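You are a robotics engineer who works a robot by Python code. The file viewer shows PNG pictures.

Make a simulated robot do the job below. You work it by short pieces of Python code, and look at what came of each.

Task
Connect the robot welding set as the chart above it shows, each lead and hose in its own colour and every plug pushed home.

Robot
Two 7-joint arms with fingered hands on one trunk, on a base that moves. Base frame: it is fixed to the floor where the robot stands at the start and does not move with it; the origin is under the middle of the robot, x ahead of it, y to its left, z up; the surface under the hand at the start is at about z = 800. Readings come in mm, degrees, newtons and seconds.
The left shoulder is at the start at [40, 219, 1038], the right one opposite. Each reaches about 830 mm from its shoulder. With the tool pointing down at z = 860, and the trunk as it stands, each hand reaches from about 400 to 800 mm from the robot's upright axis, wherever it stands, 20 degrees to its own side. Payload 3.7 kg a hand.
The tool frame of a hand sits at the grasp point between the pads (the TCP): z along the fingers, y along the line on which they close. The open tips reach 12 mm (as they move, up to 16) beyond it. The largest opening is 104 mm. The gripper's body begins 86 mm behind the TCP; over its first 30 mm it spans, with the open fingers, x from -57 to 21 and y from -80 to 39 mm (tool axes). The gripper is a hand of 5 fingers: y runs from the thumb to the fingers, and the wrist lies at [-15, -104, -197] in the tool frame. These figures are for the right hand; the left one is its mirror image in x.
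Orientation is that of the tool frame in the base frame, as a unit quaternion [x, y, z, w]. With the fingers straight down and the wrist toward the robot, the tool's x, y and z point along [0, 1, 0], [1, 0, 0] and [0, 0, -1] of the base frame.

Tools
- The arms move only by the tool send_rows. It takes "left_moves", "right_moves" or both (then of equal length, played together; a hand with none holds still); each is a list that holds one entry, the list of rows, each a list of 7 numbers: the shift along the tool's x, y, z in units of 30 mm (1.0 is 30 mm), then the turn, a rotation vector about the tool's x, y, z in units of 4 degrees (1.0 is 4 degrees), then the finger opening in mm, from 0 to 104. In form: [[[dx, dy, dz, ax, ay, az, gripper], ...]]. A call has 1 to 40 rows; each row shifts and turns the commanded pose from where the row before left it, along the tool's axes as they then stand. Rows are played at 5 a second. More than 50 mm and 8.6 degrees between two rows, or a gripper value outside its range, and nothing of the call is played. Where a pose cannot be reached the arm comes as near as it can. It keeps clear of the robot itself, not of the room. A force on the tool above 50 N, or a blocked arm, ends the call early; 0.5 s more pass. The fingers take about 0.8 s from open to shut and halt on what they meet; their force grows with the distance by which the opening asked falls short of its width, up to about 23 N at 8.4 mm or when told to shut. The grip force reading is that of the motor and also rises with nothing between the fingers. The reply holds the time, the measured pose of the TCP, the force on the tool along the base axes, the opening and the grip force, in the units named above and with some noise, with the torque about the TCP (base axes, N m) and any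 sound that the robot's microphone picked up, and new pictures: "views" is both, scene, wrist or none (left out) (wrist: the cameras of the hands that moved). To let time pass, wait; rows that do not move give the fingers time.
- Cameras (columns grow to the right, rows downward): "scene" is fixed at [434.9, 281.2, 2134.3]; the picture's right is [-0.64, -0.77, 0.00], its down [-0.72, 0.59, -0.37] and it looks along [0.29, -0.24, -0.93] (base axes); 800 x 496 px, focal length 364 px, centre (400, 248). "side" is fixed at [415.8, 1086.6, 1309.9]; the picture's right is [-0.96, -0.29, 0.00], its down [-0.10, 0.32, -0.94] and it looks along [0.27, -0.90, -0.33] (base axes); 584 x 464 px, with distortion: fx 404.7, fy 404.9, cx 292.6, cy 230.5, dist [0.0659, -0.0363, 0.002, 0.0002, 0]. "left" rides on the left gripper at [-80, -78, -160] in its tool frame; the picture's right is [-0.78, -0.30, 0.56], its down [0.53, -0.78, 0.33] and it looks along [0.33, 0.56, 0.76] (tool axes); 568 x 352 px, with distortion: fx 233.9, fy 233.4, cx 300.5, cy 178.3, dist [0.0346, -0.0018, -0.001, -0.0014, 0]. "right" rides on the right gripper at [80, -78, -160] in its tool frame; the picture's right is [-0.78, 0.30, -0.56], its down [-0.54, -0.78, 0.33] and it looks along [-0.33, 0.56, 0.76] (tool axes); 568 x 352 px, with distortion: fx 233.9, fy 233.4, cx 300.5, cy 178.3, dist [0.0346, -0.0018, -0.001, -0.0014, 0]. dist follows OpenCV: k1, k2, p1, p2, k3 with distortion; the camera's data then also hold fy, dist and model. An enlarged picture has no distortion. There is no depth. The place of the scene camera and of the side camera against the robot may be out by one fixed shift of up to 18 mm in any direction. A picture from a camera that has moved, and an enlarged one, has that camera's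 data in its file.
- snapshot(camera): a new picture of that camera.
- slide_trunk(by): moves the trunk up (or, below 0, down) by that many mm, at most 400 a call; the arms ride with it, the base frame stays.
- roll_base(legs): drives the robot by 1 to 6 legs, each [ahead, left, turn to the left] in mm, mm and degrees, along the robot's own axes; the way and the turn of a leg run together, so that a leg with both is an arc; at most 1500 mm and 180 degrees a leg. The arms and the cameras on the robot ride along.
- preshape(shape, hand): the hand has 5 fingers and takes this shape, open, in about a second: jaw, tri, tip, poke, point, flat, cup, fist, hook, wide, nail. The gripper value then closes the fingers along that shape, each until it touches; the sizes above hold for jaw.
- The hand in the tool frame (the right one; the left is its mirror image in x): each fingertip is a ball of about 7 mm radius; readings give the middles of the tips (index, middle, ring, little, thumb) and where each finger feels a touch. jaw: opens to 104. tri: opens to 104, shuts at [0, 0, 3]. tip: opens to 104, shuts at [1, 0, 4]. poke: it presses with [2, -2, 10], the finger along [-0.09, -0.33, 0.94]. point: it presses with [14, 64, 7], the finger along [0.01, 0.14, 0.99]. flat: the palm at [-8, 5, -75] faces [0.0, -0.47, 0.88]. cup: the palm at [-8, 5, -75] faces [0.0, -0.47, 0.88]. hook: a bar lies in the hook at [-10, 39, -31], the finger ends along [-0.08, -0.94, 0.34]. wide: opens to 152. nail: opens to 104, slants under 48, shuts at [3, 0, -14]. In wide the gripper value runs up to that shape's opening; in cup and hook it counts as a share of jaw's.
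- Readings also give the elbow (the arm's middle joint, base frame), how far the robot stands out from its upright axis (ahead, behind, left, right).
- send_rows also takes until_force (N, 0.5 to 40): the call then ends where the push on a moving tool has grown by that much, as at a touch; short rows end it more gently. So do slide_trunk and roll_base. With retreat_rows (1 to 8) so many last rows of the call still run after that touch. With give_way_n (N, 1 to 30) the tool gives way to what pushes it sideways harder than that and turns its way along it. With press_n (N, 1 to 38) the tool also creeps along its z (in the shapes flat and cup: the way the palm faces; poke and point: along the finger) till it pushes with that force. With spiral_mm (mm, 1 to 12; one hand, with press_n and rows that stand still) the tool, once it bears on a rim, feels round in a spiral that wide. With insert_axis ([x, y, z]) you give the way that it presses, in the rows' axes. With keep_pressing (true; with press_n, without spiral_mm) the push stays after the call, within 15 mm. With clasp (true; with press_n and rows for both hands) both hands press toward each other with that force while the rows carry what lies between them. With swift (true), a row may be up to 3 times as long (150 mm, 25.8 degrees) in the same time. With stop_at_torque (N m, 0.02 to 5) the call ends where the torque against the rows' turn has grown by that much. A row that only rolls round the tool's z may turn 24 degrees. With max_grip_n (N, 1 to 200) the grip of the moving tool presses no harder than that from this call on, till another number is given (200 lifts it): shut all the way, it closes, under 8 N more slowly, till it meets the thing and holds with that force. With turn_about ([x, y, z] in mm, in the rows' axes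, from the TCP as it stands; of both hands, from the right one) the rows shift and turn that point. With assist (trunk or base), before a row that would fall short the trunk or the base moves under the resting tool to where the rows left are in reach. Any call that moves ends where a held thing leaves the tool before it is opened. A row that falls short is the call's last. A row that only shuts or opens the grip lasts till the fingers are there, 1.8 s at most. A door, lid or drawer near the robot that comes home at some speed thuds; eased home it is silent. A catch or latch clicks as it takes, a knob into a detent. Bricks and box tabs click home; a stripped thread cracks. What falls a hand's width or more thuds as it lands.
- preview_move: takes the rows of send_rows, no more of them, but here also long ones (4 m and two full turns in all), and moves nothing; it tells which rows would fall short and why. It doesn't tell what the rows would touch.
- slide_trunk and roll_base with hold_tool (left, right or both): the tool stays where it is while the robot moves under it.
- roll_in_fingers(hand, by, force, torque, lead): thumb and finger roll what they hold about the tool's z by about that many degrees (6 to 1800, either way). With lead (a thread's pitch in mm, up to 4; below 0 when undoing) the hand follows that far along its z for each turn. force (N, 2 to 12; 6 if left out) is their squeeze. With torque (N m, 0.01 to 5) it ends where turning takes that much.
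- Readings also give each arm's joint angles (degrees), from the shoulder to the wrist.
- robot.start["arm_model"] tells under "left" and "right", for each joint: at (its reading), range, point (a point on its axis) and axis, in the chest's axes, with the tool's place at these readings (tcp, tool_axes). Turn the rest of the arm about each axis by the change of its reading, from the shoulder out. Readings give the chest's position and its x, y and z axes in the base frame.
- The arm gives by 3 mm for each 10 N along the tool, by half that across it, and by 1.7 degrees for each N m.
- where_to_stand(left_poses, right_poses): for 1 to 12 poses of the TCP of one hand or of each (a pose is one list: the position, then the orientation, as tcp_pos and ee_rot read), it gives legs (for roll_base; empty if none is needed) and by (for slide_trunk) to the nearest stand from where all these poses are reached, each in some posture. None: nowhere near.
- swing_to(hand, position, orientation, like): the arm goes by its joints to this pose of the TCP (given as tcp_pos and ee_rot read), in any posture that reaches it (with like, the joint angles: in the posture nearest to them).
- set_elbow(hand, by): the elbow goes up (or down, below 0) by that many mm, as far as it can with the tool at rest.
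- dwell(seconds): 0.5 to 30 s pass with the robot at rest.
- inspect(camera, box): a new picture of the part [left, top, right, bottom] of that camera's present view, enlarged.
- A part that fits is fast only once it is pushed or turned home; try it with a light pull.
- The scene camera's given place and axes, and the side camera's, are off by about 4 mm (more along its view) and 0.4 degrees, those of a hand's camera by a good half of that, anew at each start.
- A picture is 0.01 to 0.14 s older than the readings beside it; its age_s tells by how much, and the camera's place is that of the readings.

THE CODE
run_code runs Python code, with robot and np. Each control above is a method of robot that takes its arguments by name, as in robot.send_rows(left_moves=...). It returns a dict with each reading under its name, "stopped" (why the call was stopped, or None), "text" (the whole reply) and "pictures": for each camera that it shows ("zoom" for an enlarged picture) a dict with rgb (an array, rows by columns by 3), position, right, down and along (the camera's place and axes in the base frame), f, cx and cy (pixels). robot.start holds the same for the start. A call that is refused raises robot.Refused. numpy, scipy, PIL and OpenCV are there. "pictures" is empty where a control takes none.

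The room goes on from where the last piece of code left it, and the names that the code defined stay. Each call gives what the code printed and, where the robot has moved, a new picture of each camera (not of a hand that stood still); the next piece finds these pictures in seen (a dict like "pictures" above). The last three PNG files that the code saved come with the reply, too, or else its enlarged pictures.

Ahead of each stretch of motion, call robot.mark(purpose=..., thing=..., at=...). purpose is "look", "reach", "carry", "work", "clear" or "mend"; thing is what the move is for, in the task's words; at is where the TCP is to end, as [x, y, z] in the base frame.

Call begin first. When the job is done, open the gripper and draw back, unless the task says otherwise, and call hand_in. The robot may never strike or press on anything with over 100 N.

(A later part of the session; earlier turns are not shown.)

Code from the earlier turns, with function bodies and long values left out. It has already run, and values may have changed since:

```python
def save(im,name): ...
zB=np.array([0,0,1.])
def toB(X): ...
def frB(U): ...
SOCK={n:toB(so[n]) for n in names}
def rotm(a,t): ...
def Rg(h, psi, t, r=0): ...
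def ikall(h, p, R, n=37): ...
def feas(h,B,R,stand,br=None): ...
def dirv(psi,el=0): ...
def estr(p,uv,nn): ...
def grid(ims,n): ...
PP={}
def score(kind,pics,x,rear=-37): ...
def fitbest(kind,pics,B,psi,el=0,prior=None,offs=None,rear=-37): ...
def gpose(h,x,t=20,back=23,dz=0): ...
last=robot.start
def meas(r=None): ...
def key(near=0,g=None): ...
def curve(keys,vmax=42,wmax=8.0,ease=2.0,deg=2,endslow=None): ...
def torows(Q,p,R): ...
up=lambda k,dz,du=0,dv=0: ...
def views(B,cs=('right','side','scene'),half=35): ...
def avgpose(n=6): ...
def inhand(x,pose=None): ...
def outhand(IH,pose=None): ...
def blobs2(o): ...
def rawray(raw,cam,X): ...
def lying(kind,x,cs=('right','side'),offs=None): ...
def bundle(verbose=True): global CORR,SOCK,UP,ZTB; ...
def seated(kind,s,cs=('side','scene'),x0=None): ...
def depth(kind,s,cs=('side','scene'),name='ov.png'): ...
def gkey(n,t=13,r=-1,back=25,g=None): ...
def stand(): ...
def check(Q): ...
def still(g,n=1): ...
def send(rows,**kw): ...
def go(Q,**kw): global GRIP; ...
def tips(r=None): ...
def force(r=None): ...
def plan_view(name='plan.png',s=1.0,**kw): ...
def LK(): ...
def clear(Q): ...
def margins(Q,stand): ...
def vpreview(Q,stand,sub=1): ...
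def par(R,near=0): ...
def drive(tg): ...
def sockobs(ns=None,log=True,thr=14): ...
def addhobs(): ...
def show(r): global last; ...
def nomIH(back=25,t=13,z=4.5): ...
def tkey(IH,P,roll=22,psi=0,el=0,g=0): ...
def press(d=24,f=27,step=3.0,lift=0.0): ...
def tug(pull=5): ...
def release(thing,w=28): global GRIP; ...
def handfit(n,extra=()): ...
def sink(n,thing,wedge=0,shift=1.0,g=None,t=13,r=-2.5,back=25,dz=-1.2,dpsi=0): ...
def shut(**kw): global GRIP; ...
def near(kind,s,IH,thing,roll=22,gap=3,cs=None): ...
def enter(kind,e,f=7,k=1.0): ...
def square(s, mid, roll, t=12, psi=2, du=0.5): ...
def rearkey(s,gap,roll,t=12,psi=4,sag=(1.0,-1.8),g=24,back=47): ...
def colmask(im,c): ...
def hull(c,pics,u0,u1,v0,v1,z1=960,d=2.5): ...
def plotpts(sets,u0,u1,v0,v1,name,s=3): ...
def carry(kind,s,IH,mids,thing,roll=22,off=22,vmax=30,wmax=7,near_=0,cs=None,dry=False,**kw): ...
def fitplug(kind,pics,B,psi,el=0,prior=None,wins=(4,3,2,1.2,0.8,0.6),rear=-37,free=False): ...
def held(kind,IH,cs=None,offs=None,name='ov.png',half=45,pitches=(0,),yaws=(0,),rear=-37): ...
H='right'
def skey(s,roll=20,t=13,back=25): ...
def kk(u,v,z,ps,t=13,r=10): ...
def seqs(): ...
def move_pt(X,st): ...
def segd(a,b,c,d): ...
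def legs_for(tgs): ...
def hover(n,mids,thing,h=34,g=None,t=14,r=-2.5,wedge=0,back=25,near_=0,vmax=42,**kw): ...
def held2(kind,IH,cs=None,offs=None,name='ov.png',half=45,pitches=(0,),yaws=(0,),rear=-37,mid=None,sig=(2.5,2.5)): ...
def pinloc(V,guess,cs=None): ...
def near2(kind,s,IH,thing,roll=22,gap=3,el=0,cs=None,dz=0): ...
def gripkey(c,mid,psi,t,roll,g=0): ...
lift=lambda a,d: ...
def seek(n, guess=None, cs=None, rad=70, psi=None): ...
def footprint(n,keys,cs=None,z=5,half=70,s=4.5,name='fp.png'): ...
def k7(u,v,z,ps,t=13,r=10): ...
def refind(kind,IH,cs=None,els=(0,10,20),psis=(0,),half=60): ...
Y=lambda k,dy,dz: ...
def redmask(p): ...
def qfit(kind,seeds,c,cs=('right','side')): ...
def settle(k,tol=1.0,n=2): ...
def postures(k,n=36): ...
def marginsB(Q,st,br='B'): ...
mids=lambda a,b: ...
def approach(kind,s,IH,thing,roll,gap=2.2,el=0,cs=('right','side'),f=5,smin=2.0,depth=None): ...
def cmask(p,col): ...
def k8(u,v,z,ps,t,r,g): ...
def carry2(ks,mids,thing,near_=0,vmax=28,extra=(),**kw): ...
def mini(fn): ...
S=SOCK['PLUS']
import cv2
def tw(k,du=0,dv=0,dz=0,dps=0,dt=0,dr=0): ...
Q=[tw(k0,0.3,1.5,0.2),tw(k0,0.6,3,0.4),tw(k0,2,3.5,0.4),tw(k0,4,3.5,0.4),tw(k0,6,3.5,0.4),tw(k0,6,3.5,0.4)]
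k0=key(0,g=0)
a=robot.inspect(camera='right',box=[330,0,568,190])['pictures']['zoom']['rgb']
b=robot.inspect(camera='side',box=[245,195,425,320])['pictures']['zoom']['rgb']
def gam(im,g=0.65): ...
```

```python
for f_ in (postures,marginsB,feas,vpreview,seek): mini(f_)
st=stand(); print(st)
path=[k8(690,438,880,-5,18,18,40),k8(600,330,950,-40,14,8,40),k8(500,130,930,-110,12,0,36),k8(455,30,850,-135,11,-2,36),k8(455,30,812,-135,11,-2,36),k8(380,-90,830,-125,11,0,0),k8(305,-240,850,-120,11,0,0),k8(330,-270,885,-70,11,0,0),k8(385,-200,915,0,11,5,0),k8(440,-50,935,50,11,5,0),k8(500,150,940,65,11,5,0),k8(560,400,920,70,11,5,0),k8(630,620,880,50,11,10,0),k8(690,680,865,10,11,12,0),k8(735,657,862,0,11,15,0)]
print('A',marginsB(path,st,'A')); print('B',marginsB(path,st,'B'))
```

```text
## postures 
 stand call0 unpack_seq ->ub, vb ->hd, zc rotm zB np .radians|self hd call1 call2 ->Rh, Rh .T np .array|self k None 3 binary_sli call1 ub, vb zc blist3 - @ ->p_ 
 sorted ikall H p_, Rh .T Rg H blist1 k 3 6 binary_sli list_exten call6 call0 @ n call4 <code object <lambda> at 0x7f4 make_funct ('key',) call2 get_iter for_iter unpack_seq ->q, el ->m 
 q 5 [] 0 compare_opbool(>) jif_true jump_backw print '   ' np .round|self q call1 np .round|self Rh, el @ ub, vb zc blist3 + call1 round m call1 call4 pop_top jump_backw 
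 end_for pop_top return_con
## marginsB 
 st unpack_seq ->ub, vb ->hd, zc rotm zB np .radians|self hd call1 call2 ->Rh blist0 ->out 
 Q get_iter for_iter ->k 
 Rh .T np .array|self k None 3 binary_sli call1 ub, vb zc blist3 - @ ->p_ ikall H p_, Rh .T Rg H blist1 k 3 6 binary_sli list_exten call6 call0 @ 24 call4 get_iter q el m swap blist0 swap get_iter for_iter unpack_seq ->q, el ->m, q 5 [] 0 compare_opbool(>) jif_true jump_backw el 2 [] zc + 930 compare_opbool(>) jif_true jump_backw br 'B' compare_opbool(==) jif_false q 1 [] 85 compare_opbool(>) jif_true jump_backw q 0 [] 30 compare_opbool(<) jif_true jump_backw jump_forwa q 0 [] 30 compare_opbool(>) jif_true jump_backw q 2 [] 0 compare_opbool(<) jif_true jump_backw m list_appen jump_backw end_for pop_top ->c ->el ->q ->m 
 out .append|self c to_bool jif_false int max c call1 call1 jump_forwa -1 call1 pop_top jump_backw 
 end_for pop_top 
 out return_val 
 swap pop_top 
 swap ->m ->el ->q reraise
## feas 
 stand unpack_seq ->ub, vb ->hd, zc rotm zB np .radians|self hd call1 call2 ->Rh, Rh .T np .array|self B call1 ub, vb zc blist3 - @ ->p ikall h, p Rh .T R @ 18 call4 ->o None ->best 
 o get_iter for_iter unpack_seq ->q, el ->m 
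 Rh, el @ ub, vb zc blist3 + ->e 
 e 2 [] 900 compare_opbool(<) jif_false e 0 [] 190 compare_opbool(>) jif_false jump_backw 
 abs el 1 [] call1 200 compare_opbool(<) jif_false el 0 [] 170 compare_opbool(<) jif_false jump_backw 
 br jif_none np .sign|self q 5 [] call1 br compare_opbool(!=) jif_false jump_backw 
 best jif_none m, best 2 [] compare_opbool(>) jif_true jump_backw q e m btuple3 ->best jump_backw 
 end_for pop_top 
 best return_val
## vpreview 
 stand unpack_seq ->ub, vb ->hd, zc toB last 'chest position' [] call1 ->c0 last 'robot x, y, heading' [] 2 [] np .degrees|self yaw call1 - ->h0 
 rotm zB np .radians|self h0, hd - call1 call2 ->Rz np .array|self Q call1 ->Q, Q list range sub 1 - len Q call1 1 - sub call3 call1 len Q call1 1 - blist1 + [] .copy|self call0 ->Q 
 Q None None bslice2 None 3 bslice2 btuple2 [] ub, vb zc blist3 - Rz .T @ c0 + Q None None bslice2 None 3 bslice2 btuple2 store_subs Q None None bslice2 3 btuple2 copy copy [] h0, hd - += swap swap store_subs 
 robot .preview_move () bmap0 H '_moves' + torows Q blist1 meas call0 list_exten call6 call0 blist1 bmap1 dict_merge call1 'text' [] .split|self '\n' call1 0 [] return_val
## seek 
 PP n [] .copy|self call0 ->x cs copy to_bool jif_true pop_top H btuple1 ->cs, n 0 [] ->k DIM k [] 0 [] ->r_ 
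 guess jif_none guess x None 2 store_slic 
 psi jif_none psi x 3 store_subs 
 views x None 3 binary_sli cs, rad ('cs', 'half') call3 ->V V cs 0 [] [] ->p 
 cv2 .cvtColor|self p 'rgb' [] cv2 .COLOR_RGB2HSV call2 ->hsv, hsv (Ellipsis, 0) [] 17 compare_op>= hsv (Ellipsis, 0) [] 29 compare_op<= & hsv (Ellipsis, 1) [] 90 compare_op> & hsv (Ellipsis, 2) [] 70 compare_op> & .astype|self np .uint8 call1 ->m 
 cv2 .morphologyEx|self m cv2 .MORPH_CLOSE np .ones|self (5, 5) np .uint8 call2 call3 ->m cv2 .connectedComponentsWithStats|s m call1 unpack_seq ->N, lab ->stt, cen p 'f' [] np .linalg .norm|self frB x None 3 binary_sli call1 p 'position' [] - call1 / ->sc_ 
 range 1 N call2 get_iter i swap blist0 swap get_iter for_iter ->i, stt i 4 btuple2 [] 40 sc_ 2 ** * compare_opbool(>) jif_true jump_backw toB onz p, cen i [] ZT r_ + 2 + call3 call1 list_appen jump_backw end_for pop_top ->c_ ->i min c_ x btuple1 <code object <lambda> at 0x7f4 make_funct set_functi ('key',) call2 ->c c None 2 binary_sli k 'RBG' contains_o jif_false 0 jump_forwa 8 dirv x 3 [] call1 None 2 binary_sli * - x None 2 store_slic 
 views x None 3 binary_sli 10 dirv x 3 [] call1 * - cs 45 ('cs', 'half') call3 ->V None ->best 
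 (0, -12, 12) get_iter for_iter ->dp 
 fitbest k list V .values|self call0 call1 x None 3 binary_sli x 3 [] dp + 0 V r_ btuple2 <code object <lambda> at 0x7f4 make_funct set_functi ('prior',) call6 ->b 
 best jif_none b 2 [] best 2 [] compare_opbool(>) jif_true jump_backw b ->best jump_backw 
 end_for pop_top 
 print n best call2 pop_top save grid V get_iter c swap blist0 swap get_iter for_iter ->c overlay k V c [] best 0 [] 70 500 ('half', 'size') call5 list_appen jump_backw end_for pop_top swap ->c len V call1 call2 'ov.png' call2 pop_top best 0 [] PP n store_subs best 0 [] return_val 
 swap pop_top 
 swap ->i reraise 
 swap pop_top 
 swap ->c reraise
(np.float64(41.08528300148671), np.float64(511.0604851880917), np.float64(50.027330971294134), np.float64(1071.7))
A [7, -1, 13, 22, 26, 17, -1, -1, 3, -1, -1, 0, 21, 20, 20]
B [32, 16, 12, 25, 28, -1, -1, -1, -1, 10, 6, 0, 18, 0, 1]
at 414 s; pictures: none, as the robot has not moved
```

```python
import time,itertools
t0=time.time()
P1=[k8(455,30,812,-135,11,-2,36),k8(310,-230,850,-115,11,0,0),k8(385,-180,915,0,11,5,0),k8(500,150,940,60,11,5,0),k8(620,560,890,45,11,10,0),k8(740,657,862,0,11,15,0)]
print(marginsB(P1,(85,250,30,1150),'A'),marginsB(P1,(85,250,30,1150),'B'),time.time()-t0)
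out=[]
for ub,vb,hd,zc in itertools.product((50,85),(330,390,450),(20,35,50),(1000,1080)):
    a_=marginsB(P1,(ub,vb,hd,zc),'A'); b_=marginsB(P1,(ub,vb,hd,zc),'B')
    out.append((min(np.maximum(a_,b_)),(ub,vb,hd,zc),a_,b_))
    if time.time()-t0>100: break
out.sort(key=lambda t:-t[0])
for o in out[:14]: print(o)
```

```text
[-1, 20, -1, -1, 15, -1] [34, 21, -1, -1, -1, -1] 0.0278933048248291
(np.int64(1), (85, 450, 50, 1080), [18, 9, 8, -1, 20, 21], [28, -1, 3, 1, 17, -1])
(np.int64(0), (85, 450, 50, 1000), [8, 9, 16, -1, 14, 15], [20, -1, -1, 0, 20, -1])
(np.int64(-1), (50, 330, 20, 1000), [8, 11, 11, 9, 15, -1], [27, 16, -1, 9, -1, -1])
(np.int64(-1), (50, 330, 20, 1080), [20, 22, 12, 3, 16, -1], [28, 25, -1, 3, -1, -1])
(np.int64(-1), (50, 330, 35, 1000), [25, 6, -1, 1, 23, -1], [25, 15, -1, -1, -1, -1])
(np.int64(-1), (50, 330, 35, 1080), [31, 14, -1, -1, 28, -1], [35, 21, 1, -1, -1, -1])
(np.int64(-1), (50, 330, 50, 1000), [11, 2, -1, -1, 19, -1], [9, 17, 11, -1, 4, -1])
(np.int64(-1), (50, 330, 50, 1080), [20, 13, -1, -1, 23, -1], [20, 25, 20, -1, 2, -1])
(np.int64(-1), (50, 390, 20, 1000), [-1, 9, 12, 3, 26, -1], [23, 19, -1, 10, -1, -1])
(np.int64(-1), (50, 390, 20, 1080), [13, 19, 12, 4, 28, -1], [31, 27, 1, 4, -1, -1])
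(np.int64(-1), (50, 390, 35, 1000), [21, 13, -1, 4, 23, -1], [23, 25, 7, -1, -1, -1])
(np.int64(-1), (50, 390, 35, 1080), [28, 21, -1, -1, 28, -1], [32, 30, 9, -1, -1, -1])
(np.int64(-1), (50, 390, 50, 1000), [10, 11, -1, 3, 19, -1], [12, 5, 7, -1, 13, -1])
(np.int64(-1), (50, 390, 50, 1080), [20, 10, -1, -1, 20, -1], [22, -1, 16, -1, 10, -1])
at 414 s; pictures: none, as the robot has not moved
```

```python
def sols(k,st,n=36,ezmin=930):
    ub,vb,hd,zc=st; Rh=rotm(zB,np.radians(hd)); o=np.array([ub,vb,zc])
    out=[]
    for q,el,m in ikall(H,Rh.T@(np.array(k[:3])-o),Rh.T@Rg(H,*k[3:6]),n):
        e=Rh@el+o
        if q[5]<=0 or e[2]<ezmin or m<0: continue
        if abs(el[1])<200 and el[0]<170: continue
        out.append((np.array(q),e,m))
    return out
def dp(Q,st,n=36,jump=32,q0=None,ret=False):
    prev=None; hist=[]
    for i,k in enumerate(Q):
        S_=sols(k,st,n)
        if not S_: return (-1,i) if not ret else ((-1,i),None)
        qs=np.array([s[0] for s in S_]); ms=np.array([s[2] for s in S_])
        if prev is None:
            val=ms.copy(); arg=np.zeros(len(ms),int)
            if q0 is not None: val=np.where(np.abs(qs-q0).max(1)<jump,val,-1)
        else:
            D=np.abs(qs[:,None]-prev[0][None]).max(2)
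            M=np.where(D<jump,prev[1][None]-D*1e-3,-1); arg=M.argmax(1); val=np.minimum(M.max(1),ms)
        if val.max()<0: return (-1,i) if not ret else ((-1,i),None)
        prev=(qs,val); hist.append((S_,arg))
    j=int(prev[1].argmax()); r_=(round(float(prev[1].max()),1),len(Q))
    if not ret: return r_
    seq=[]
    for S_,arg in hist[::-1]:
        seq.append(S_[j]); j=arg[j]
    return r_,seq[::-1]
keysB=[k8(455,30,812,-135,11,-2,0),k8(385,-90,830,-125,11,0,0),k8(310,-235,845,-118,11,0,0),k8(310,-235,845,-118,11,0,0),k8(370,-230,890,-60,11,0,0),k8(480,-80,925,0,11,5,0),k8(570,150,940,25,11,8,0),k8(590,420,915,35,11,10,0),k8(640,640,880,30,11,12,0),k8(700,660,864,5,11,15,0),k8(740,657,862,0,11,15,0)]
QB=np.array(curve(keysB,vmax=45,wmax=10,ease=0.1)); print(len(QB))
t0=time.time(); out=[]
for st_ in itertools.product((-20,30,80),(330,390,450,510),(15,25,35,45),(1020,1090,1160)):
    out.append((dp(QB,st_,n=30,jump=36),st_))
out.sort(key=lambda t:(-t[0][0],-t[0][1]))
for o in out[:20]: print(o)
print(time.time()-t0)
```

```text
38
((-1, 37), (30, 450, 45, 1160))
((-1, 37), (80, 450, 35, 1160))
((-1, 37), (80, 510, 25, 1090))
((-1, 36), (30, 390, 45, 1160))
((-1, 36), (30, 450, 35, 1090))
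((-1, 36), (30, 450, 35, 1160))
((-1, 36), (80, 390, 35, 1160))
((-1, 36), (80, 450, 25, 1090))
((-1, 36), (80, 450, 25, 1160))
((-1, 36), (80, 510, 15, 1020))
((-1, 36), (80, 510, 15, 1090))
((-1, 35), (-20, 390, 45, 1020))
((-1, 35), (-20, 390, 45, 1090))
((-1, 35), (-20, 390, 45, 1160))
((-1, 35), (-20, 450, 35, 1090))
((-1, 35), (30, 330, 45, 1160))
((-1, 35), (30, 390, 35, 1090))
((-1, 35), (30, 390, 35, 1160))
((-1, 35), (30, 450, 25, 1090))
((-1, 35), (30, 450, 25, 1160))
11.407912492752075
at 414 s; pictures: none, as the robot has not moved
```

```python
t0=time.time(); out=[]
for st_ in itertools.product((40,70,95),(450,480,510,540),(22,28,34,40,46),(1060,1110,1160)):
    out.append((dp(QB,st_,n=36,jump=34),st_))
out.sort(key=lambda t:(-t[0][0],-t[0][1]))
for o in out[:16]: print(o)
print(time.time()-t0)
r_,seq=dp(QB,out[0][1],ret=True,jump=34)
if seq:
    for k_,s_ in list(zip(QB,seq))[::2]: print(k_[:6].round(0),s_[0].round(0),s_[1].round(0),round(s_[2]))
```

```text
((7.9, 38), (95, 510, 28, 1110))
((5.5, 38), (95, 480, 28, 1110))
((4.3, 38), (95, 480, 34, 1160))
((3.9, 38), (70, 450, 40, 1160))
((3.8, 38), (40, 450, 46, 1160))
((3.4, 38), (70, 480, 34, 1110))
((1.4, 38), (95, 480, 40, 1160))
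((1.2, 38), (95, 510, 28, 1060))
((0.9, 38), (95, 480, 28, 1060))
((0.7, 38), (95, 450, 40, 1160))
((0.5, 38), (70, 450, 46, 1160))
((-1, 37), (40, 450, 40, 1160))
((-1, 37), (40, 480, 34, 1060))
((-1, 37), (40, 480, 34, 1110))
((-1, 37), (70, 480, 28, 1060))
((-1, 37), (70, 480, 28, 1110))
16.0464985370636
[ 434.   -7.  817. -132.   11.   -1.] [  1. 112. -70.  77. -32.  81.  16.] [ 377.   72. 1214.] 34
[ 390.  -84.  828. -126.   11.   -0.] [ -8. 113. -80.  69. -23.  78.  -6.] [ 388.   78. 1215.] 34
[ 347. -163.  838. -121.   11.    0.] [-13. 106. -93.  53. -12.  80. -27.] [ 390.   68. 1179.] 35
[ 312. -235.  846. -116.   11.    0.] [ -18.   89. -126.   22.   21.   92.  -47.] [ 365.   47. 1095.] 20
[ 333. -233.  862.  -96.   11.    0.] [ -13.  106. -102.   50.  -14.   69.  -52.] [ 387.   67. 1180.] 41
[ 354. -228.  877.  -76.   11.    0.] [ -8. 116. -97.  66. -30.  52. -56.] [ 382.   83. 1233.] 31
[ 381. -207.  891.  -56.   11.    1.] [ -2. 126. -95.  82. -49.  40. -56.] [ 361.   98. 1279.] 21
[ 413. -171.  903.  -37.   11.    2.] [ 30. 134. -93.  95. -90.  50. -49.] [ 253.   73. 1290.] 13
[ 448. -121.  914.  -18.   11.    4.] [  96.  139.  -90.  105. -128.   92.  -76.] [ 138.   32. 1089.] 8
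[485. -56. 924.  -1.  11.   5.] [ 103.  138.  -89.  114. -128.   95.  -86.] [ 148.   33. 1059.] 9
[520.  22. 932.  11.  11.   6.] [ 108.  133.  -91.  123. -126.   99.  -87.] [ 180.   28. 1047.] 14
[549. 106. 935.  19.  11.   7.] [ 108.  124.  -94.  129. -122.  102.  -79.] [ 229.   21. 1060.] 13
[569. 194. 934.  26.  11.   8.] [ 107.  111.  -97.  134. -119.  104.  -66.] [ 297.   25. 1081.] 10
[580. 283. 928.  30.  11.   9.] [ 105.   94.  -99.  136. -115.  105.  -51.] [ 379.   53. 1107.] 8
[588. 372. 919.  32.  11.  10.] [ 106.   75. -105.  133. -111.  104.  -36.] [ 459.  114. 1134.] 11
[601. 460. 908.  33.  11.  10.] [  98.   57.  -99.  123. -109.  104.  -28.] [ 517.  196. 1135.] 11
[619. 548. 895.  32.  11.  11.] [  90.   41.  -92.  108. -111.  107.  -25.] [ 545.  282. 1112.] 8
[649. 630. 879.  25.  11.  12.] [ 100.   23. -109.   85.  -99.   94.  -21.] [ 543.  379. 1156.] 21
[702. 657. 866.   7.  11.  15.] [ 103.    9. -127.   58.  -78.   85.  -21.] [ 521.  453. 1170.] 20
at 414 s; pictures: none, as the robot has not moved
```

```python
am=robot.start['arm_model']['right']
try: print([j['range'] for j in am['joints']])
except Exception as e: print(type(am), list(am)[:10] if not isinstance(am,list) else am[0])
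st_=(85,480,30,1110)
for k_ in (keysB[0],keysB[2],k8(400,-190,900,-50,11,0,0),k8(500,-60,925,0,11,5,0),k8(600,150,940,10,11,8,0),k8(620,420,915,20,11,10,0),keysB[-2],keysB[-1]):
    print(k_[:6])
    for q,e,m in sorted(sols(k_,st_,n=24),key=lambda s:s[0][0]): print('     ',q.round(0),e.round(0),round(m))
```

```text
99. 1345.] 3
      [  25.  143.  -80.  116. -101.   38.  -56.] [ 246.   81. 1331.] 4
      [  33.  142.  -80.  116. -103.   45.  -58.] [ 226.   64. 1313.] 5
      [  40.  141.  -81.  116. -105.   51.  -60.] [ 207.   49. 1291.] 6
      [  48.  140.  -82.  116. -107.   58.  -62.] [ 191.   35. 1266.] 7
      [  56.  139.  -82.  116. -110.   64.  -65.] [ 178.   24. 1239.] 8
      [ 57.  30.  83. 116. 126.  94. 171.] [510. 269. 970.] 1
      [  64.  138.  -83.  116. -113.   70.  -67.] [ 167.   14. 1210.] 9
      [ 64.  29.  83. 116. 122.  89. 168.] [523. 281. 997.] 4
      [ 71.  29.  84. 116. 119.  83. 164.] [ 534.  290. 1026.] 8
      [  72.  138.  -85.  116. -115.   76.  -70.] [ 160.    7. 1180.] 9
      [ 78.  28.  85. 116. 116.  77. 161.] [ 541.  298. 1057.] 11
      [  81.  137.  -86.  116. -118.   82.  -73.] [ 156.    2. 1148.] 10
      [ 85.  28.  87. 116. 113.  71. 158.] [ 545.  302. 1089.] 14
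      [  89.  137.  -87.  116. -122.   87.  -76.] [ 156.    0. 1116.] 10
      [ 92.  27.  88. 116. 111.  65. 156.] [ 545.  304. 1121.] 16
      [  97.  137.  -89.  116. -125.   93.  -80.] [ 158.    1. 1083.] 10
      [ 99.  27.  89. 116. 108.  59. 153.] [ 543.  304. 1153.] 19
      [106.  27.  90. 116. 106.  53. 151.] [ 537.  300. 1185.] 21
      [ 106.  137.  -90.  116. -129.   98.  -84.] [ 164.    4. 1052.] 10
      [113.  27.  91. 116. 104.  46. 149.] [ 528.  295. 1215.] 23
      [ 114.  137.  -92.  116. -134.  103.  -89.] [ 173.   10. 1021.] 10
      [119.  27.  92. 116. 101.  40. 147.] [ 515.  287. 1244.] 25
      [ 123.  137.  -93.  116. -139.  108.  -93.] [186.  18. 992.] 7
      [126.  28.  94. 116.  99.  33. 145.] [ 500.  276. 1271.] 27
      [ 131.  137.  -94.  116. -144.  112.  -99.] [201.  28. 966.] 3
      [133.  28.  95. 116.  97.  27. 143.] [ 483.  264. 1295.] 28
      [140.  29.  96. 116.  95.  20. 141.] [ 463.  249. 1316.] 28
      [147.  29.  97. 116.  94.  14. 139.] [ 441.  233. 1333.] 23
      [154.  30.  98. 116.  91.   7. 138.] [ 418.  216. 1347.] 16
      [161.  31.  98. 116.  84.   1. 141.] [ 393.  197. 1357.] 9
      [168.  32.  99. 116. -91.   6. -47.] [ 368.  178. 1363.] 2
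[600. 150. 940.  10.  11.   8.]
      [ -3. 145. -37. 124. -88.  46. -40.] [ 348.  156. 1361.] 2
      [  2. 140. -36. 124. -91.  53. -40.] [ 341.  127. 1345.] 7
      [  7. 134. -36. 124. -94.  59. -40.] [ 335.  101. 1325.] 13
      [ 13. 129. -36. 124. -97.  66. -41.] [ 331.   77. 1301.] 18
      [  20.  124.  -37.  124. -100.   73.  -42.] [ 327.   56. 1274.] 20
      [  27.  119.  -40.  124. -102.   80.  -43.] [ 325.   39. 1245.] 20
      [  37.  114.  -44.  124. -105.   86.  -45.] [ 324.   25. 1214.] 20
      [  49.  110.  -52.  124. -108.   93.  -47.] [ 325.   16. 1182.] 20
      [  54.    3.   55.  124.  116.  107. -169.] [471. 413. 934.] 3
      [  59.   -1.   59.  124.  113.  101. -172.] [476. 436. 958.] 0
      [  66.  107.  -65.  124. -112.   99.  -49.] [ 327.   10. 1149.] 16
      [  89.  105.  -82.  124. -115.  106.  -52.] [ 330.    9. 1115.] 9
      [ 113.  105. -102.  124. -120.  112.  -55.] [ 334.   12. 1081.] 3
      [ 133.   -3.  117.  124.   68.   20. -172.] [ 435.  427. 1321.] 0
      [ 139.    0.  122.  124.   54.   14. -161.] [ 425.  402. 1342.] 11
      [ 144.    4.  125.  124.   27.   10. -136.] [ 415.  375. 1359.] 20
      [149.   8. 129. 124. -18.   9. -94.] [ 405.  345. 1373.] 18
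      [154.  12. 132. 124. -50.  13. -64.] [ 394.  315. 1382.] 15
      [159.  16. 135. 124. -66.  19. -51.] [ 384.  283. 1386.] 11
      [164.  21. 137. 124. -75.  25. -45.] [ 374.  250. 1387.] 6
      [168.  25. 139. 124. -80.  32. -42.] [ 365.  218. 1382.] 2
[620. 420. 915.  20.  11.  10.]
      [ -65.  125.   61.  116. -100.   98.  -18.] [ 510.  184. 1185.] 1
      [-56. 128.  50. 116. -96.  92. -17.] [ 504.  193. 1216.] 10
      [-50. 133.  40. 116. -92.  85. -17.] [ 497.  206. 1244.] 14
      [-44. 138.  32. 116. -89.  79. -17.] [ 488.  222. 1271.] 9
      [-41. 143.  26. 116. -85.  72. -17.] [ 478.  242. 1295.] 4
      [  94.   59.  -92.  116. -108.  111.  -21.] [ 516.  176. 1121.] 4
      [ 105.   58. -106.  116. -104.  105.  -20.] [ 514.  178. 1154.] 10
      [ 115.   55. -119.  116. -100.   98.  -18.] [ 510.  184. 1185.] 17
      [ 124.   52. -130.  116.  -96.   92.  -17.] [ 504.  193. 1216.] 17
      [ 130.   47. -140.  116.  -92.   85.  -17.] [ 497.  206. 1244.] 7
[700. 660. 864.   5.  11.  15.]
      [ 63. -16.   3.  47. 144. 114. -60.] [429. 525. 991.] 1
      [ 63. -19.  10.  47. 136. 112. -63.] [420. 535. 994.] 3
      [ 64. -22.  17.  47. 129. 109. -65.] [411. 544. 999.] 1
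      [  73.    4.  -53.   47. -149.  115.  -34.] [ 497.  457. 1027.] 0
      [  75.    6.  -60.   47. -141.  113.  -31.] [ 503.  452. 1038.] 2
      [  77.    7.  -67.   47. -134.  111.  -29.] [ 508.  448. 1050.] 4
      [  80.    8.  -74.   47. -126.  109.  -27.] [ 511.  445. 1062.] 6
      [  83.    9.  -82.   47. -119.  106.  -25.] [ 514.  443. 1075.] 9
      [  86.    9.  -89.   47. -112.  103.  -24.] [ 516.  443. 1089.] 12
      [  89.    9.  -96.   47. -105.  100.  -23.] [ 516.  444. 1102.] 15
      [  92.    8. -104.   47.  -98.   97.  -22.] [ 515.  446. 1115.] 18
      [  94.    7. -111.   47.  -91.   94.  -22.] [ 513.  449. 1128.] 21
      [  97.    6. -118.   47.  -84.   91.  -22.] [ 510.  454. 1140.] 24
      [ 100.    5. -125.   47.  -77.   88.  -23.] [ 505.  459. 1152.] 22
      [ 102.    3. -132.   47.  -70.   85.  -24.] [ 500.  466. 1162.] 15
      [ 104.    1. -139.   47.  -63.   82.  -25.] [ 493.  474. 1171.] 8
      [ 106.   -1. -146.   47.  -56.   80.  -26.] [ 486.  482. 1179.] 1
[740. 657. 862.   0.  11.  15.]
      [ 79. -11.  -0.  16. 155. 102. -48.] [ 465.  517. 1070.] 9
      [ 79. -10.  -7.  16. 162. 102. -47.] [ 467.  515. 1070.] 2
      [ 79. -12.   7.  16. 147. 101. -49.] [ 464.  519. 1070.] 11
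      [ 79. -13.  15.  16. 139. 100. -50.] [ 462.  521. 1071.] 10
      [ 79. -14.  22.  16. 132. 100. -50.] [ 460.  523. 1072.] 9
      [ 80. -15.  30.  16. 124.  99. -51.] [ 459.  525. 1073.] 8
      [ 80. -16.  38.  16. 117.  98. -52.] [ 457.  527. 1075.] 7
      [  81.   -6.  -44.   16. -159.  102.  -42.] [ 476.  505. 1075.] 5
      [ 81. -16.  45.  16. 109.  97. -52.] [ 456.  529. 1077.] 7
      [  82.   -5.  -52.   16. -152.  101.  -41.] [ 477.  504. 1077.] 12
      [ 82. -17.  53.  16. 102.  96. -52.] [ 455.  530. 1079.] 6
      [  82.   -4.  -59.   16. -144.  101.  -40.] [ 478.  503. 1080.] 14
      [ 83. -18.  61.  16.  94.  95. -52.] [ 454.  531. 1081.] 5
      [  83.   -4.  -66.   16. -137.  100.  -39.] [ 479.  502. 1082.] 14
      [ 84. -18.  68.  16.  87.  94. -52.] [ 453.  532. 1084.] 5
      [  84.   -4.  -74.   16. -129.   99.  -38.] [ 480.  501. 1085.] 14
      [ 85. -18.  76.  16.  80.  93. -52.] [ 453.  533. 1086.] 5
      [  85.   -3.  -81.   16. -122.   99.  -37.] [ 481.  501. 1088.] 14
      [ 86. -18.  84.  16.  72.  92. -52.] [ 453.  533. 1089.] 5
      [  86.   -3.  -89.   16. -114.   98.  -37.] [ 481.  501. 1090.] 14
      [ 87. -18.  92.  16.  65.  91. -52.] [ 453.  534. 1092.] 5
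      [  87.   -3.  -96.   16. -107.   97.  -37.] [ 481.  501. 1093.] 14
      [ 88. -18.  99.  16.  57.  90. -51.] [ 453.  534. 1095.] 5
      [  88.   -4. -103.   16.  -99.   96.  -36.] [ 481.  501. 1096.] 14
      [ 89. -18. 107.  16.  50.  89. -51.] [ 454.  533. 1098.] 5
      [  89.   -4. -111.   16.  -92.   95.  -36.] [ 481.  502. 1099.] 14
      [ 90. -18. 115.  16.  43.  88. -50.] [ 454.  532. 1100.] 5
      [  90.   -4. -118.   16.  -84.   94.  -36.] [ 480.  503. 1101.] 14
      [ 91. -17. 122.  16.  35.  88. -49.] [ 455.  532. 1103.] 6
      [  91.   -5. -125.   16.  -77.   93.  -36.] [ 479.  504. 1104.] 14
      [ 91. -17. 130.  16.  28.  87. -48.] [ 457.  530. 1105.] 6
      [  92.   -5. -133.   16.  -69.   92.  -37.] [ 478.  506. 1106.] 14
      [ 92. -16. 138.  16.  20.  87. -47.] [ 458.  529. 1107.] 7
      [  92.   -6. -140.   16.  -62.   91.  -37.] [ 477.  507. 1108.] 7
      [ 93. -15. 145.  16.  13.  86. -46.] [ 460.  527. 1109.] 2
at 414 s; pictures: none, as the robot has not moved
```

```python
def solsB(k,st,n=30):
    return [s for s in sols(k,st,n) if s[0][1]>70 and s[0][0]<40]
def mB(Q,st): return [int(max([s[2] for s in solsB(k,st)]+[-1])) for k in Q]
pl,Rl=toB(np.array(last['left_tcp_pos'])),None; st=stand()
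Rh=rotm(zB,np.radians(st[2])); rel=Rh.T@(pl-np.array([st[0],st[1],st[3]])); print('left rel',rel)
cam=toB(np.array([415.8,1086.6,1309.9])); print(cam)
fin=[k8(660,640,880,20,11,12,0),k8(705,657,863,0,11,15,0),k8(742,657,862,0,11,15,0),k8(715,657,862,0,14,20,0)]
out=[]
for st_ in itertools.product((20,50,80),(560,590,620,650),(30,40,50,60),(1000,1050,1100,1150)):
    leg=np.hypot(275-st_[0],795-st_[1])-260
    if leg<20: continue
    m=mB(fin,st_); Rh=rotm(zB,np.radians(st_[2])); ph=Rh@rel+np.array([st_[0],st_[1],st_[3]])
    dl=SOCK['C_COLD']-cam; dl/=np.linalg.norm(dl); w=ph-cam; los=np.linalg.norm(w-(w@dl)*dl)
    out.append((min(m),st_,m,round(leg),ph.round(0).tolist(),round(los)))
out.sort(key=lambda t:-t[0])
for o in out[:25]: print(o)
pull=[k8(455,30,850,-135,11,-2,0),keysB[0],keysB[1],keysB[2],k8(370,-230,890,-70,11,0,0),k8(480,-100,925,-20,11,5,0),k8(590,100,940,0,11,8,0)]
out=[]
for st_ in itertools.product((20,50,80),(330,380,430,480),(10,20,30,40),(1000,1050,1100,1150)):
    m=mB(pull,st_); out.append((min(m),st_,m))
out.sort(key=lambda t:-t[0])
for o in out[:15]: print(o)
```

```text
left rel [453.5 162.1 163.7]
[  93.6 1159.7 1309.9]
(32, (20, 650, 60, 1100), [32, 33, 33, 36], 33, [106.0, 1124.0, 1264.0], 33)
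(28, (20, 620, 60, 1050), [29, 29, 28, 32], 49, [106.0, 1094.0, 1214.0], 76)
(28, (20, 650, 60, 1050), [28, 29, 30, 33], 33, [106.0, 1124.0, 1214.0], 73)
(28, (50, 620, 60, 1050), [28, 29, 28, 31], 25, [136.0, 1094.0, 1214.0], 57)
(28, (50, 620, 60, 1100), [28, 32, 31, 36], 25, [136.0, 1094.0, 1264.0], 28)
(26, (20, 590, 60, 1050), [29, 27, 26, 31], 67, [106.0, 1064.0, 1214.0], 87)
(26, (20, 620, 60, 1100), [32, 31, 26, 36], 49, [106.0, 1094.0, 1264.0], 48)
(26, (50, 590, 60, 1050), [26, 27, 27, 29], 44, [136.0, 1064.0, 1214.0], 66)
(25, (20, 620, 60, 1000), [25, 25, 25, 27], 49, [106.0, 1094.0, 1164.0], 115)
(25, (20, 650, 60, 1000), [25, 26, 25, 29], 33, [106.0, 1124.0, 1164.0], 116)
(25, (80, 590, 60, 1050), [25, 26, 28, 30], 23, [166.0, 1064.0, 1214.0], 45)
(24, (50, 590, 60, 1100), [31, 28, 24, 31], 44, [136.0, 1064.0, 1264.0], 51)
(24, (80, 560, 60, 1050), [26, 24, 26, 29], 45, [166.0, 1034.0, 1214.0], 61)
(24, (80, 590, 60, 1100), [24, 31, 26, 32], 23, [166.0, 1064.0, 1264.0], 36)
(23, (20, 590, 60, 1000), [23, 23, 23, 26], 67, [106.0, 1064.0, 1164.0], 119)
(23, (20, 650, 60, 1150), [33, 31, 23, 38], 33, [106.0, 1124.0, 1314.0], 28)
(23, (50, 560, 60, 1050), [25, 26, 23, 28], 65, [136.0, 1034.0, 1214.0], 82)
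(23, (50, 620, 60, 1000), [23, 24, 26, 27], 25, [136.0, 1094.0, 1164.0], 98)
(22, (50, 590, 60, 1000), [23, 22, 24, 27], 44, [136.0, 1064.0, 1164.0], 100)
(22, (50, 620, 60, 1150), [29, 27, 22, 32], 25, [136.0, 1094.0, 1314.0], 47)
(22, (80, 590, 60, 1000), [24, 23, 22, 26], 23, [166.0, 1064.0, 1164.0], 81)
(21, (20, 560, 60, 1000), [22, 22, 21, 25], 87, [106.0, 1034.0, 1164.0], 128)
(21, (50, 560, 60, 1000), [23, 21, 22, 26], 65, [136.0, 1034.0, 1164.0], 108)
(21, (80, 560, 60, 1000), [22, 22, 21, 25], 45, [166.0, 1034.0, 1164.0], 87)
(21, (80, 560, 60, 1100), [28, 24, 21, 26], 45, [166.0, 1034.0, 1264.0], 62)
(28, (50, 430, 20, 1100), [28, 30, 31, 32, 28, 28, 28])
(26, (80, 480, 20, 1150), [33, 29, 36, 30, 34, 26, 29])
(25, (80, 430, 20, 1150), [34, 30, 37, 38, 31, 25, 26])
(24, (50, 380, 20, 1100), [30, 28, 31, 31, 26, 27, 24])
(24, (50, 480, 20, 1100), [26, 26, 30, 24, 31, 26, 29])
(23, (20, 330, 30, 1150), [37, 35, 37, 32, 25, 23, 27])
(23, (20, 380, 30, 1150), [35, 36, 36, 37, 26, 23, 32])
(23, (50, 430, 20, 1050), [23, 27, 25, 27, 24, 25, 24])
(21, (20, 430, 20, 1050), [21, 25, 25, 27, 25, 26, 25])
(21, (20, 430, 30, 1150), [34, 33, 37, 34, 29, 21, 33])
(21, (50, 330, 20, 1100), [32, 23, 33, 29, 23, 21, 21])
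(21, (50, 380, 20, 1050), [26, 29, 26, 25, 21, 23, 22])
(21, (50, 480, 20, 1050), [21, 25, 25, 22, 27, 23, 27])
(21, (80, 380, 20, 1100), [32, 36, 31, 29, 23, 21, 25])
(21, (80, 380, 20, 1150), [36, 23, 37, 35, 28, 21, 25])
at 414 s; pictures: none, as the robot has not moved
```

```python
def ride(k,s0,s1):
    a=np.radians(s1[2]-s0[2]); R2=np.array([[np.cos(a),-np.sin(a)],[np.sin(a),np.cos(a)]])
    o=k.copy(); o[:2]=R2@(k[:2]-np.array(s0[:2]))+np.array(s1[:2]); o[3]+=s1[2]-s0[2]; return o
pull[-1]=k8(535,130,935,-5,11,8,0)
for s1 in ((45,510,20,1072),(45,510,16,1072),(50,480,20,1072),(60,480,22,1072),(60,500,18,1072)):
    print(s1,mB(pull,s1))
for s2 in ((45,530,58,1072),(50,550,58,1072),(60,550,60,1072),(60,560,56,1072),(45,511,62,1072)):
    print(s2,mB(fin,s2),ride(pull[-1],(50,490,20),s2).round(0),round(np.hypot(275-s2[0],795-s2[1])-260))
print(ride(k8(650,440,935,-5,16,12,40),stand(),(50,490,20)))
mini(legs_for); mini(drive); mini(hover); mini(sink)
```

```text
(45, 510, 20, 1072) [21, 23, 26, -1, 32, 26, 27]
(45, 510, 16, 1072) [19, 18, 24, -1, 32, 31, 26]
(50, 480, 20, 1072) [23, 27, 27, 23, 29, 24, 24]
(60, 480, 22, 1072) [25, 28, 28, 25, 27, 20, 21]
(60, 500, 18, 1072) [22, 26, 27, 17, 30, 27, 24]
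(45, 530, 58, 1072) [23, 16, 13, 18] [649. 545. 935.  33.  11.   8.   0.] 91
(50, 550, 58, 1072) [25, 19, 16, 23] [654. 565. 935.  33.  11.   8.   0.] 73
(60, 550, 60, 1072) [26, 23, 21, 27] [663. 586. 935.  35.  11.   8.   0.] 66
(60, 560, 56, 1072) [25, 18, 16, 22] [664. 554. 935.  31.  11.   8.   0.] 59
(45, 511, 62, 1072) [25, 18, 16, 23] [646. 568. 935.  37.  11.   8.   0.] 105
[541.6 123.8 935.  -35.   16.   12.   40. ]
## legs_for 
 last 'robot x, y, heading' [] unpack_seq ->x, y ->hd stand call0 2 [] ->h np .array|self x, y 0.0 blist3 call1 ->P blist0 ->L 
 tgs get_iter for_iter ->tg 
 np .radians|self tg 2 [] h - call1 ->th frB tg 0 [] tg 1 [] 0 blist3 call1 ->Pn rotm zB np .radians|self hd call1 unary_nega call2 Pn, P - @ ->d 
 abs th call1 0.001 compare_opbool(>) jif_false np .array|self np .sin|self th call1 1 np .cos|self th call1 - unary_nega blist2 1 np .cos|self th call1 - np .sin|self th call1 blist2 blist2 call1 th / jump_forwa np .eye|self 2 call1 ->V np .linalg .solve|self V, d None 2 binary_sli call2 ->leg 
 L .append|self float leg 0 [] call1 float leg 1 [] call1 float np .degrees|self th call1 call1 blist3 call1 pop_top Pn ->P, hd np .degrees|self th call1 += ->hd, tg 2 [] ->h jump_backw 
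 end_for pop_top 
 L return_val
## drive 
 last 'robot x, y, heading' [] unpack_seq ->x, y ->hd stand call0 ->s0 np .radians|self tg 2 [] s0 2 [] - call1 ->th 
 rotm zB np .radians|self hd call1 unary_nega call2 frB tg 0 [] tg 1 [] 0 blist3 call1 x, y 0 blist3 - @ ->d 
 abs th call1 0.001 compare_opbool(>) jif_false np .array|self np .sin|self th call1 1 np .cos|self th call1 - unary_nega blist2 1 np .cos|self th call1 - np .sin|self th call1 blist2 blist2 call1 th / jump_forwa np .eye|self 2 call1 ->V np .linalg .solve|self V, d None 2 binary_sli call2 ->leg 
 show robot .roll_base|self float leg 0 [] call1 float leg 1 [] call1 float np .degrees|self th call1 call1 blist3 blist1 ('legs',) call1 call1 ->r print 'stand' np .array|self stand call0 call1 call2 pop_top r return_val
## hover 
 gkey n, t r, g back ('t', 'r', 'g', 'back') call5 ->k, k None 3 copy copy copy binary_sli Rg H k 3 [] 0 call3 None None bslice2 1 btuple2 [] wedge * += swap swap swap store_slic key near_ call1 ->k0 up k, h call2 ->hv 
 curve k0 blist1 mids k0, hv call2 + hv blist1 + vmax ('vmax',) call2 ->Q 
 check np .vstack|self Q, k blist1 blist2 call1 call1 to_bool jif_true return_con 
 print 'path clearance' clear Q call1 call2 pop_top robot .mark|self 'reach' thing frB k None 3 binary_sli call1 .tolist|self call0 ('purpose', 'thing', 'at') call3 pop_top 
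 go Q btuple1 bmap0 kw dict_merge call1 ->r 
 r 'stopped' [] to_bool jif_true handfit n call1 return_val return_con
## sink 
 gkey n, t r, back g ('t', 'r', 'back', 'g') call5 ->k, k 3 copy copy [] dpsi += swap swap store_subs Rg H k 3 [] 0 call3 None None bslice2 1 btuple2 [] ->yv, k None 3 copy copy copy binary_sli yv, shift * += swap swap swap store_slic k 2 copy copy [] dz += swap swap store_subs 
 robot .mark|self 'reach' thing frB k None 3 binary_sli call1 .tolist|self call0 ('purpose', 'thing', 'at') call3 pop_top 
 key k 3 [] k 6 [] ('g',) call2 ->k0 np .r_ yv, wedge * 0 0 0 0 btuple5 [] ->w 
 wedge to_bool jif_false k0 up k min 22 k0 2 [] k 2 [] - 2 - call2 call2 w + up k 6 call2 w + k blist4 jump_forwa k0 up k min 22 k0 2 [] k 2 [] - 2 - call2 call2 k blist3 ->keys 
 go curve keys, wedge to_bool jif_false 10 jump_forwa 14 1.5 ('vmax', 'ease') call3 call1 ->rr print 'aim' k call2 pop_top tips call0 pop_top k return_val
at 414 s; pictures: none, as the robot has not moved
```

```python
release('black lead plug in PLUS',38)
k0=key(0,g=38)
ke=k8(600,415,945,-25,13,6,38)
Q=curve([k0,lift(k0,22)+np.r_[-12,0,0,0,0,0,0],k8(650,432,915,-10,17,14,38),ke],vmax=32)
if check(Q):
    robot.mark(purpose='clear',thing='black lead plug in PLUS',at=frB(ke[:3]).tolist())
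    go(Q)
    S1=(60,478,22); kn=ride(key(0),stand(),S1); print(kn)
    robot.mark(purpose='reach',thing='blue hose plug',at=frB(kn[:3]).tolist())
    drive(S1); print(key(0))
    plan_view('plan.png',1.3,u0=230,v0=-430,v1=830)
```

```text
t 416.3 stopped: None | tcp [721.3 441.5 861.6] [-3.3 20.8 19.2] | F [-1.  -0.6  0. ] | w 42.4 g 0.0 | q [-18. 114.  -3. 102. -95.  77.  -7.]
   > right_mean force: [-0.78, -0.99, -0.07]
7 rows; clear (17.2, 0, 0) margin 17 [32, 29, 20, 17] | every row is in reach
t 418.1 stopped: None | tcp [597.5 414.9 941.9] [-25.   12.4   5.9] | F [ 0.2 -0.   0.3] | w 37.7 g 0.0 | q [ -7. 125.  -4. 113. -69.  99.   9.]
[506.5 131.9 941.9 -53.1  12.4   5.9  38. ]
t 420.1 stopped: None | tcp [504.5 129.6 942.1] [-53.2  12.5   5.9] | F [0.1 0.9 0.1] | w 37.7 g 0.2 | q [ -7. 125.  -4. 113. -69.  99.   9.]
stand [  60.1  476.8   22.  1071.8]
[504.5 129.6 942.1 -53.2  12.5   5.9  38. ]
at 420 s; pictures: scene, right, left, side, plan.png
```

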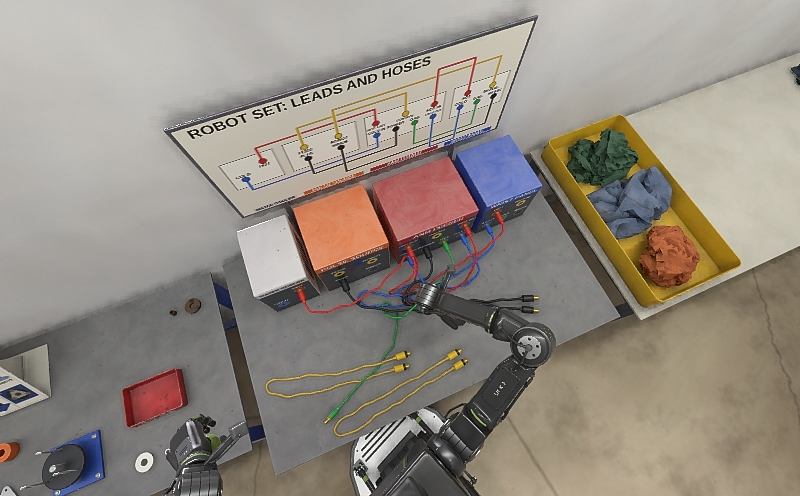

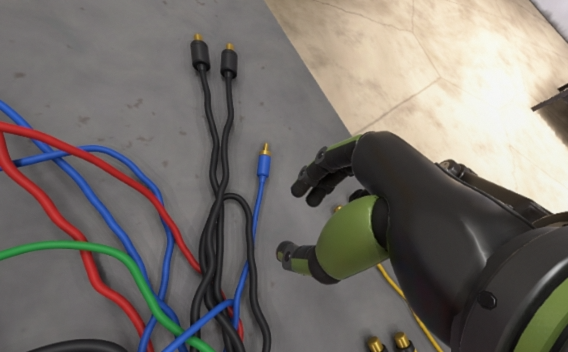

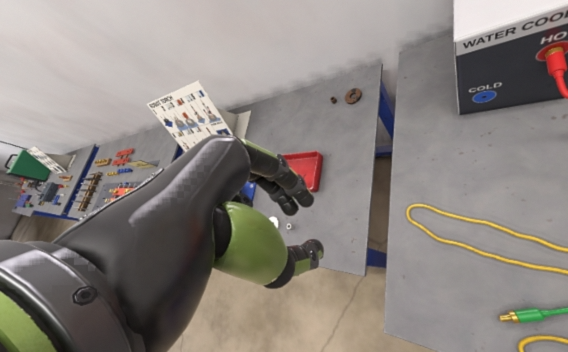

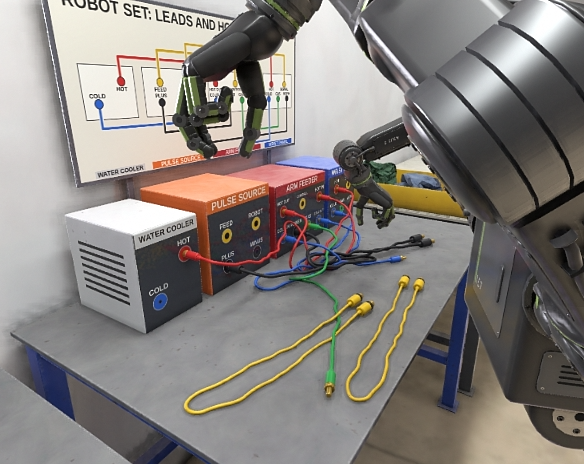

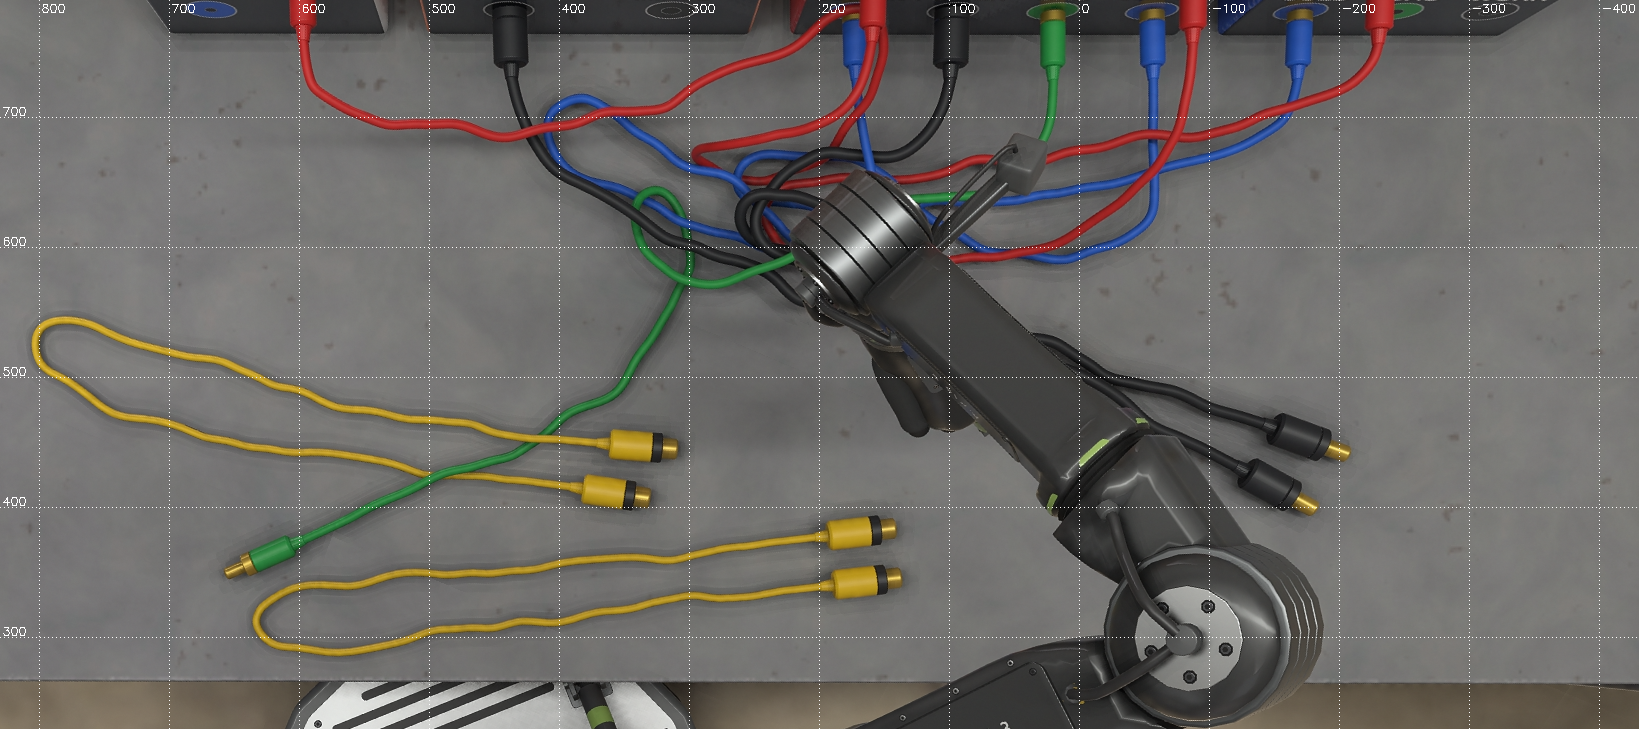

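```python
PP['BA2']=np.array([438,14,808.5,-135,0.])
seek('BA2',cs=('right','side'),rad=50)
print(PP['BA2'])
```

```text
BA2 (array([ 440.3,   17.4,  808.1, -125.4,   -0.2]), (163, 164), 2.95)
[ 440.3   17.4  808.1 -125.4   -0.2]
at 420 s; pictures: ov.png
```

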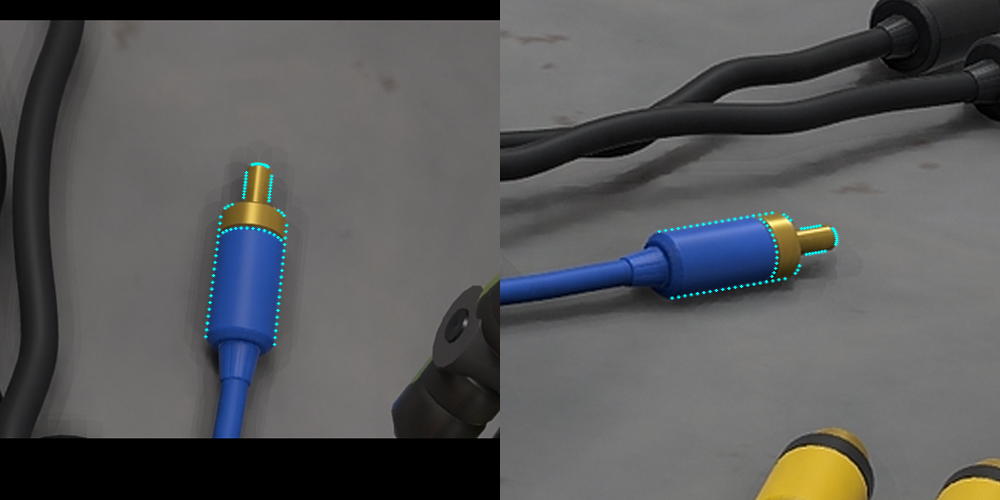

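```python
def gk(n,back=23,t=10,r=-1.5,g=34,mz=3.6,my=-0.5,x=None):
    x=PP[n] if x is None else x
    c=x[:3]-back*dirv(x[3],x[4])
    return gripkey(c,np.array([0,my,mz]),x[3],t,r,g)
def reach(n,thing,mids=(),h=28,near_=None,vmax=40,**kw):
    k=gk(n,**kw); k0=key(k[3] if near_ is None else near_); hv=up(k,h)
    Q=curve([k0]+list(mids)+[up(k,h+30),hv],vmax=vmax)
    if not check(np.vstack([Q,[k]])): return None
    robot.mark(purpose='reach',thing=thing,at=frB(k[:3]).tolist())
    r=go(Q)
    if not r['stopped']: handfit(n)
    return k
k=reach('BA2','blue hose plug',near_=-60); print(k)
```

```text
13 rows; clear (123.7, 8, 2) margin 18 [18, 18, 23, 29, 29, 27, 28] | every row is in reach
t 422.8 stopped: None | tcp [451.4  34.3 840.9] [-125.5   10.    -1.5] | F [-0.4  0.5  0.9] | w 33.7 g 0.1 | q [ -4. 111. -32.  84. -45.  95.  37.]
BA2 was [ 440.3   17.4  808.1 -125.4   -0.2] now [ 439.8   17.1  807.6 -126.3   -1.7] (87, 90) 2.8
[ 453.7   36.9  811.8 -125.4   10.    -1.5   34. ]
at 423 s; pictures: scene, right, side, ov.png
```

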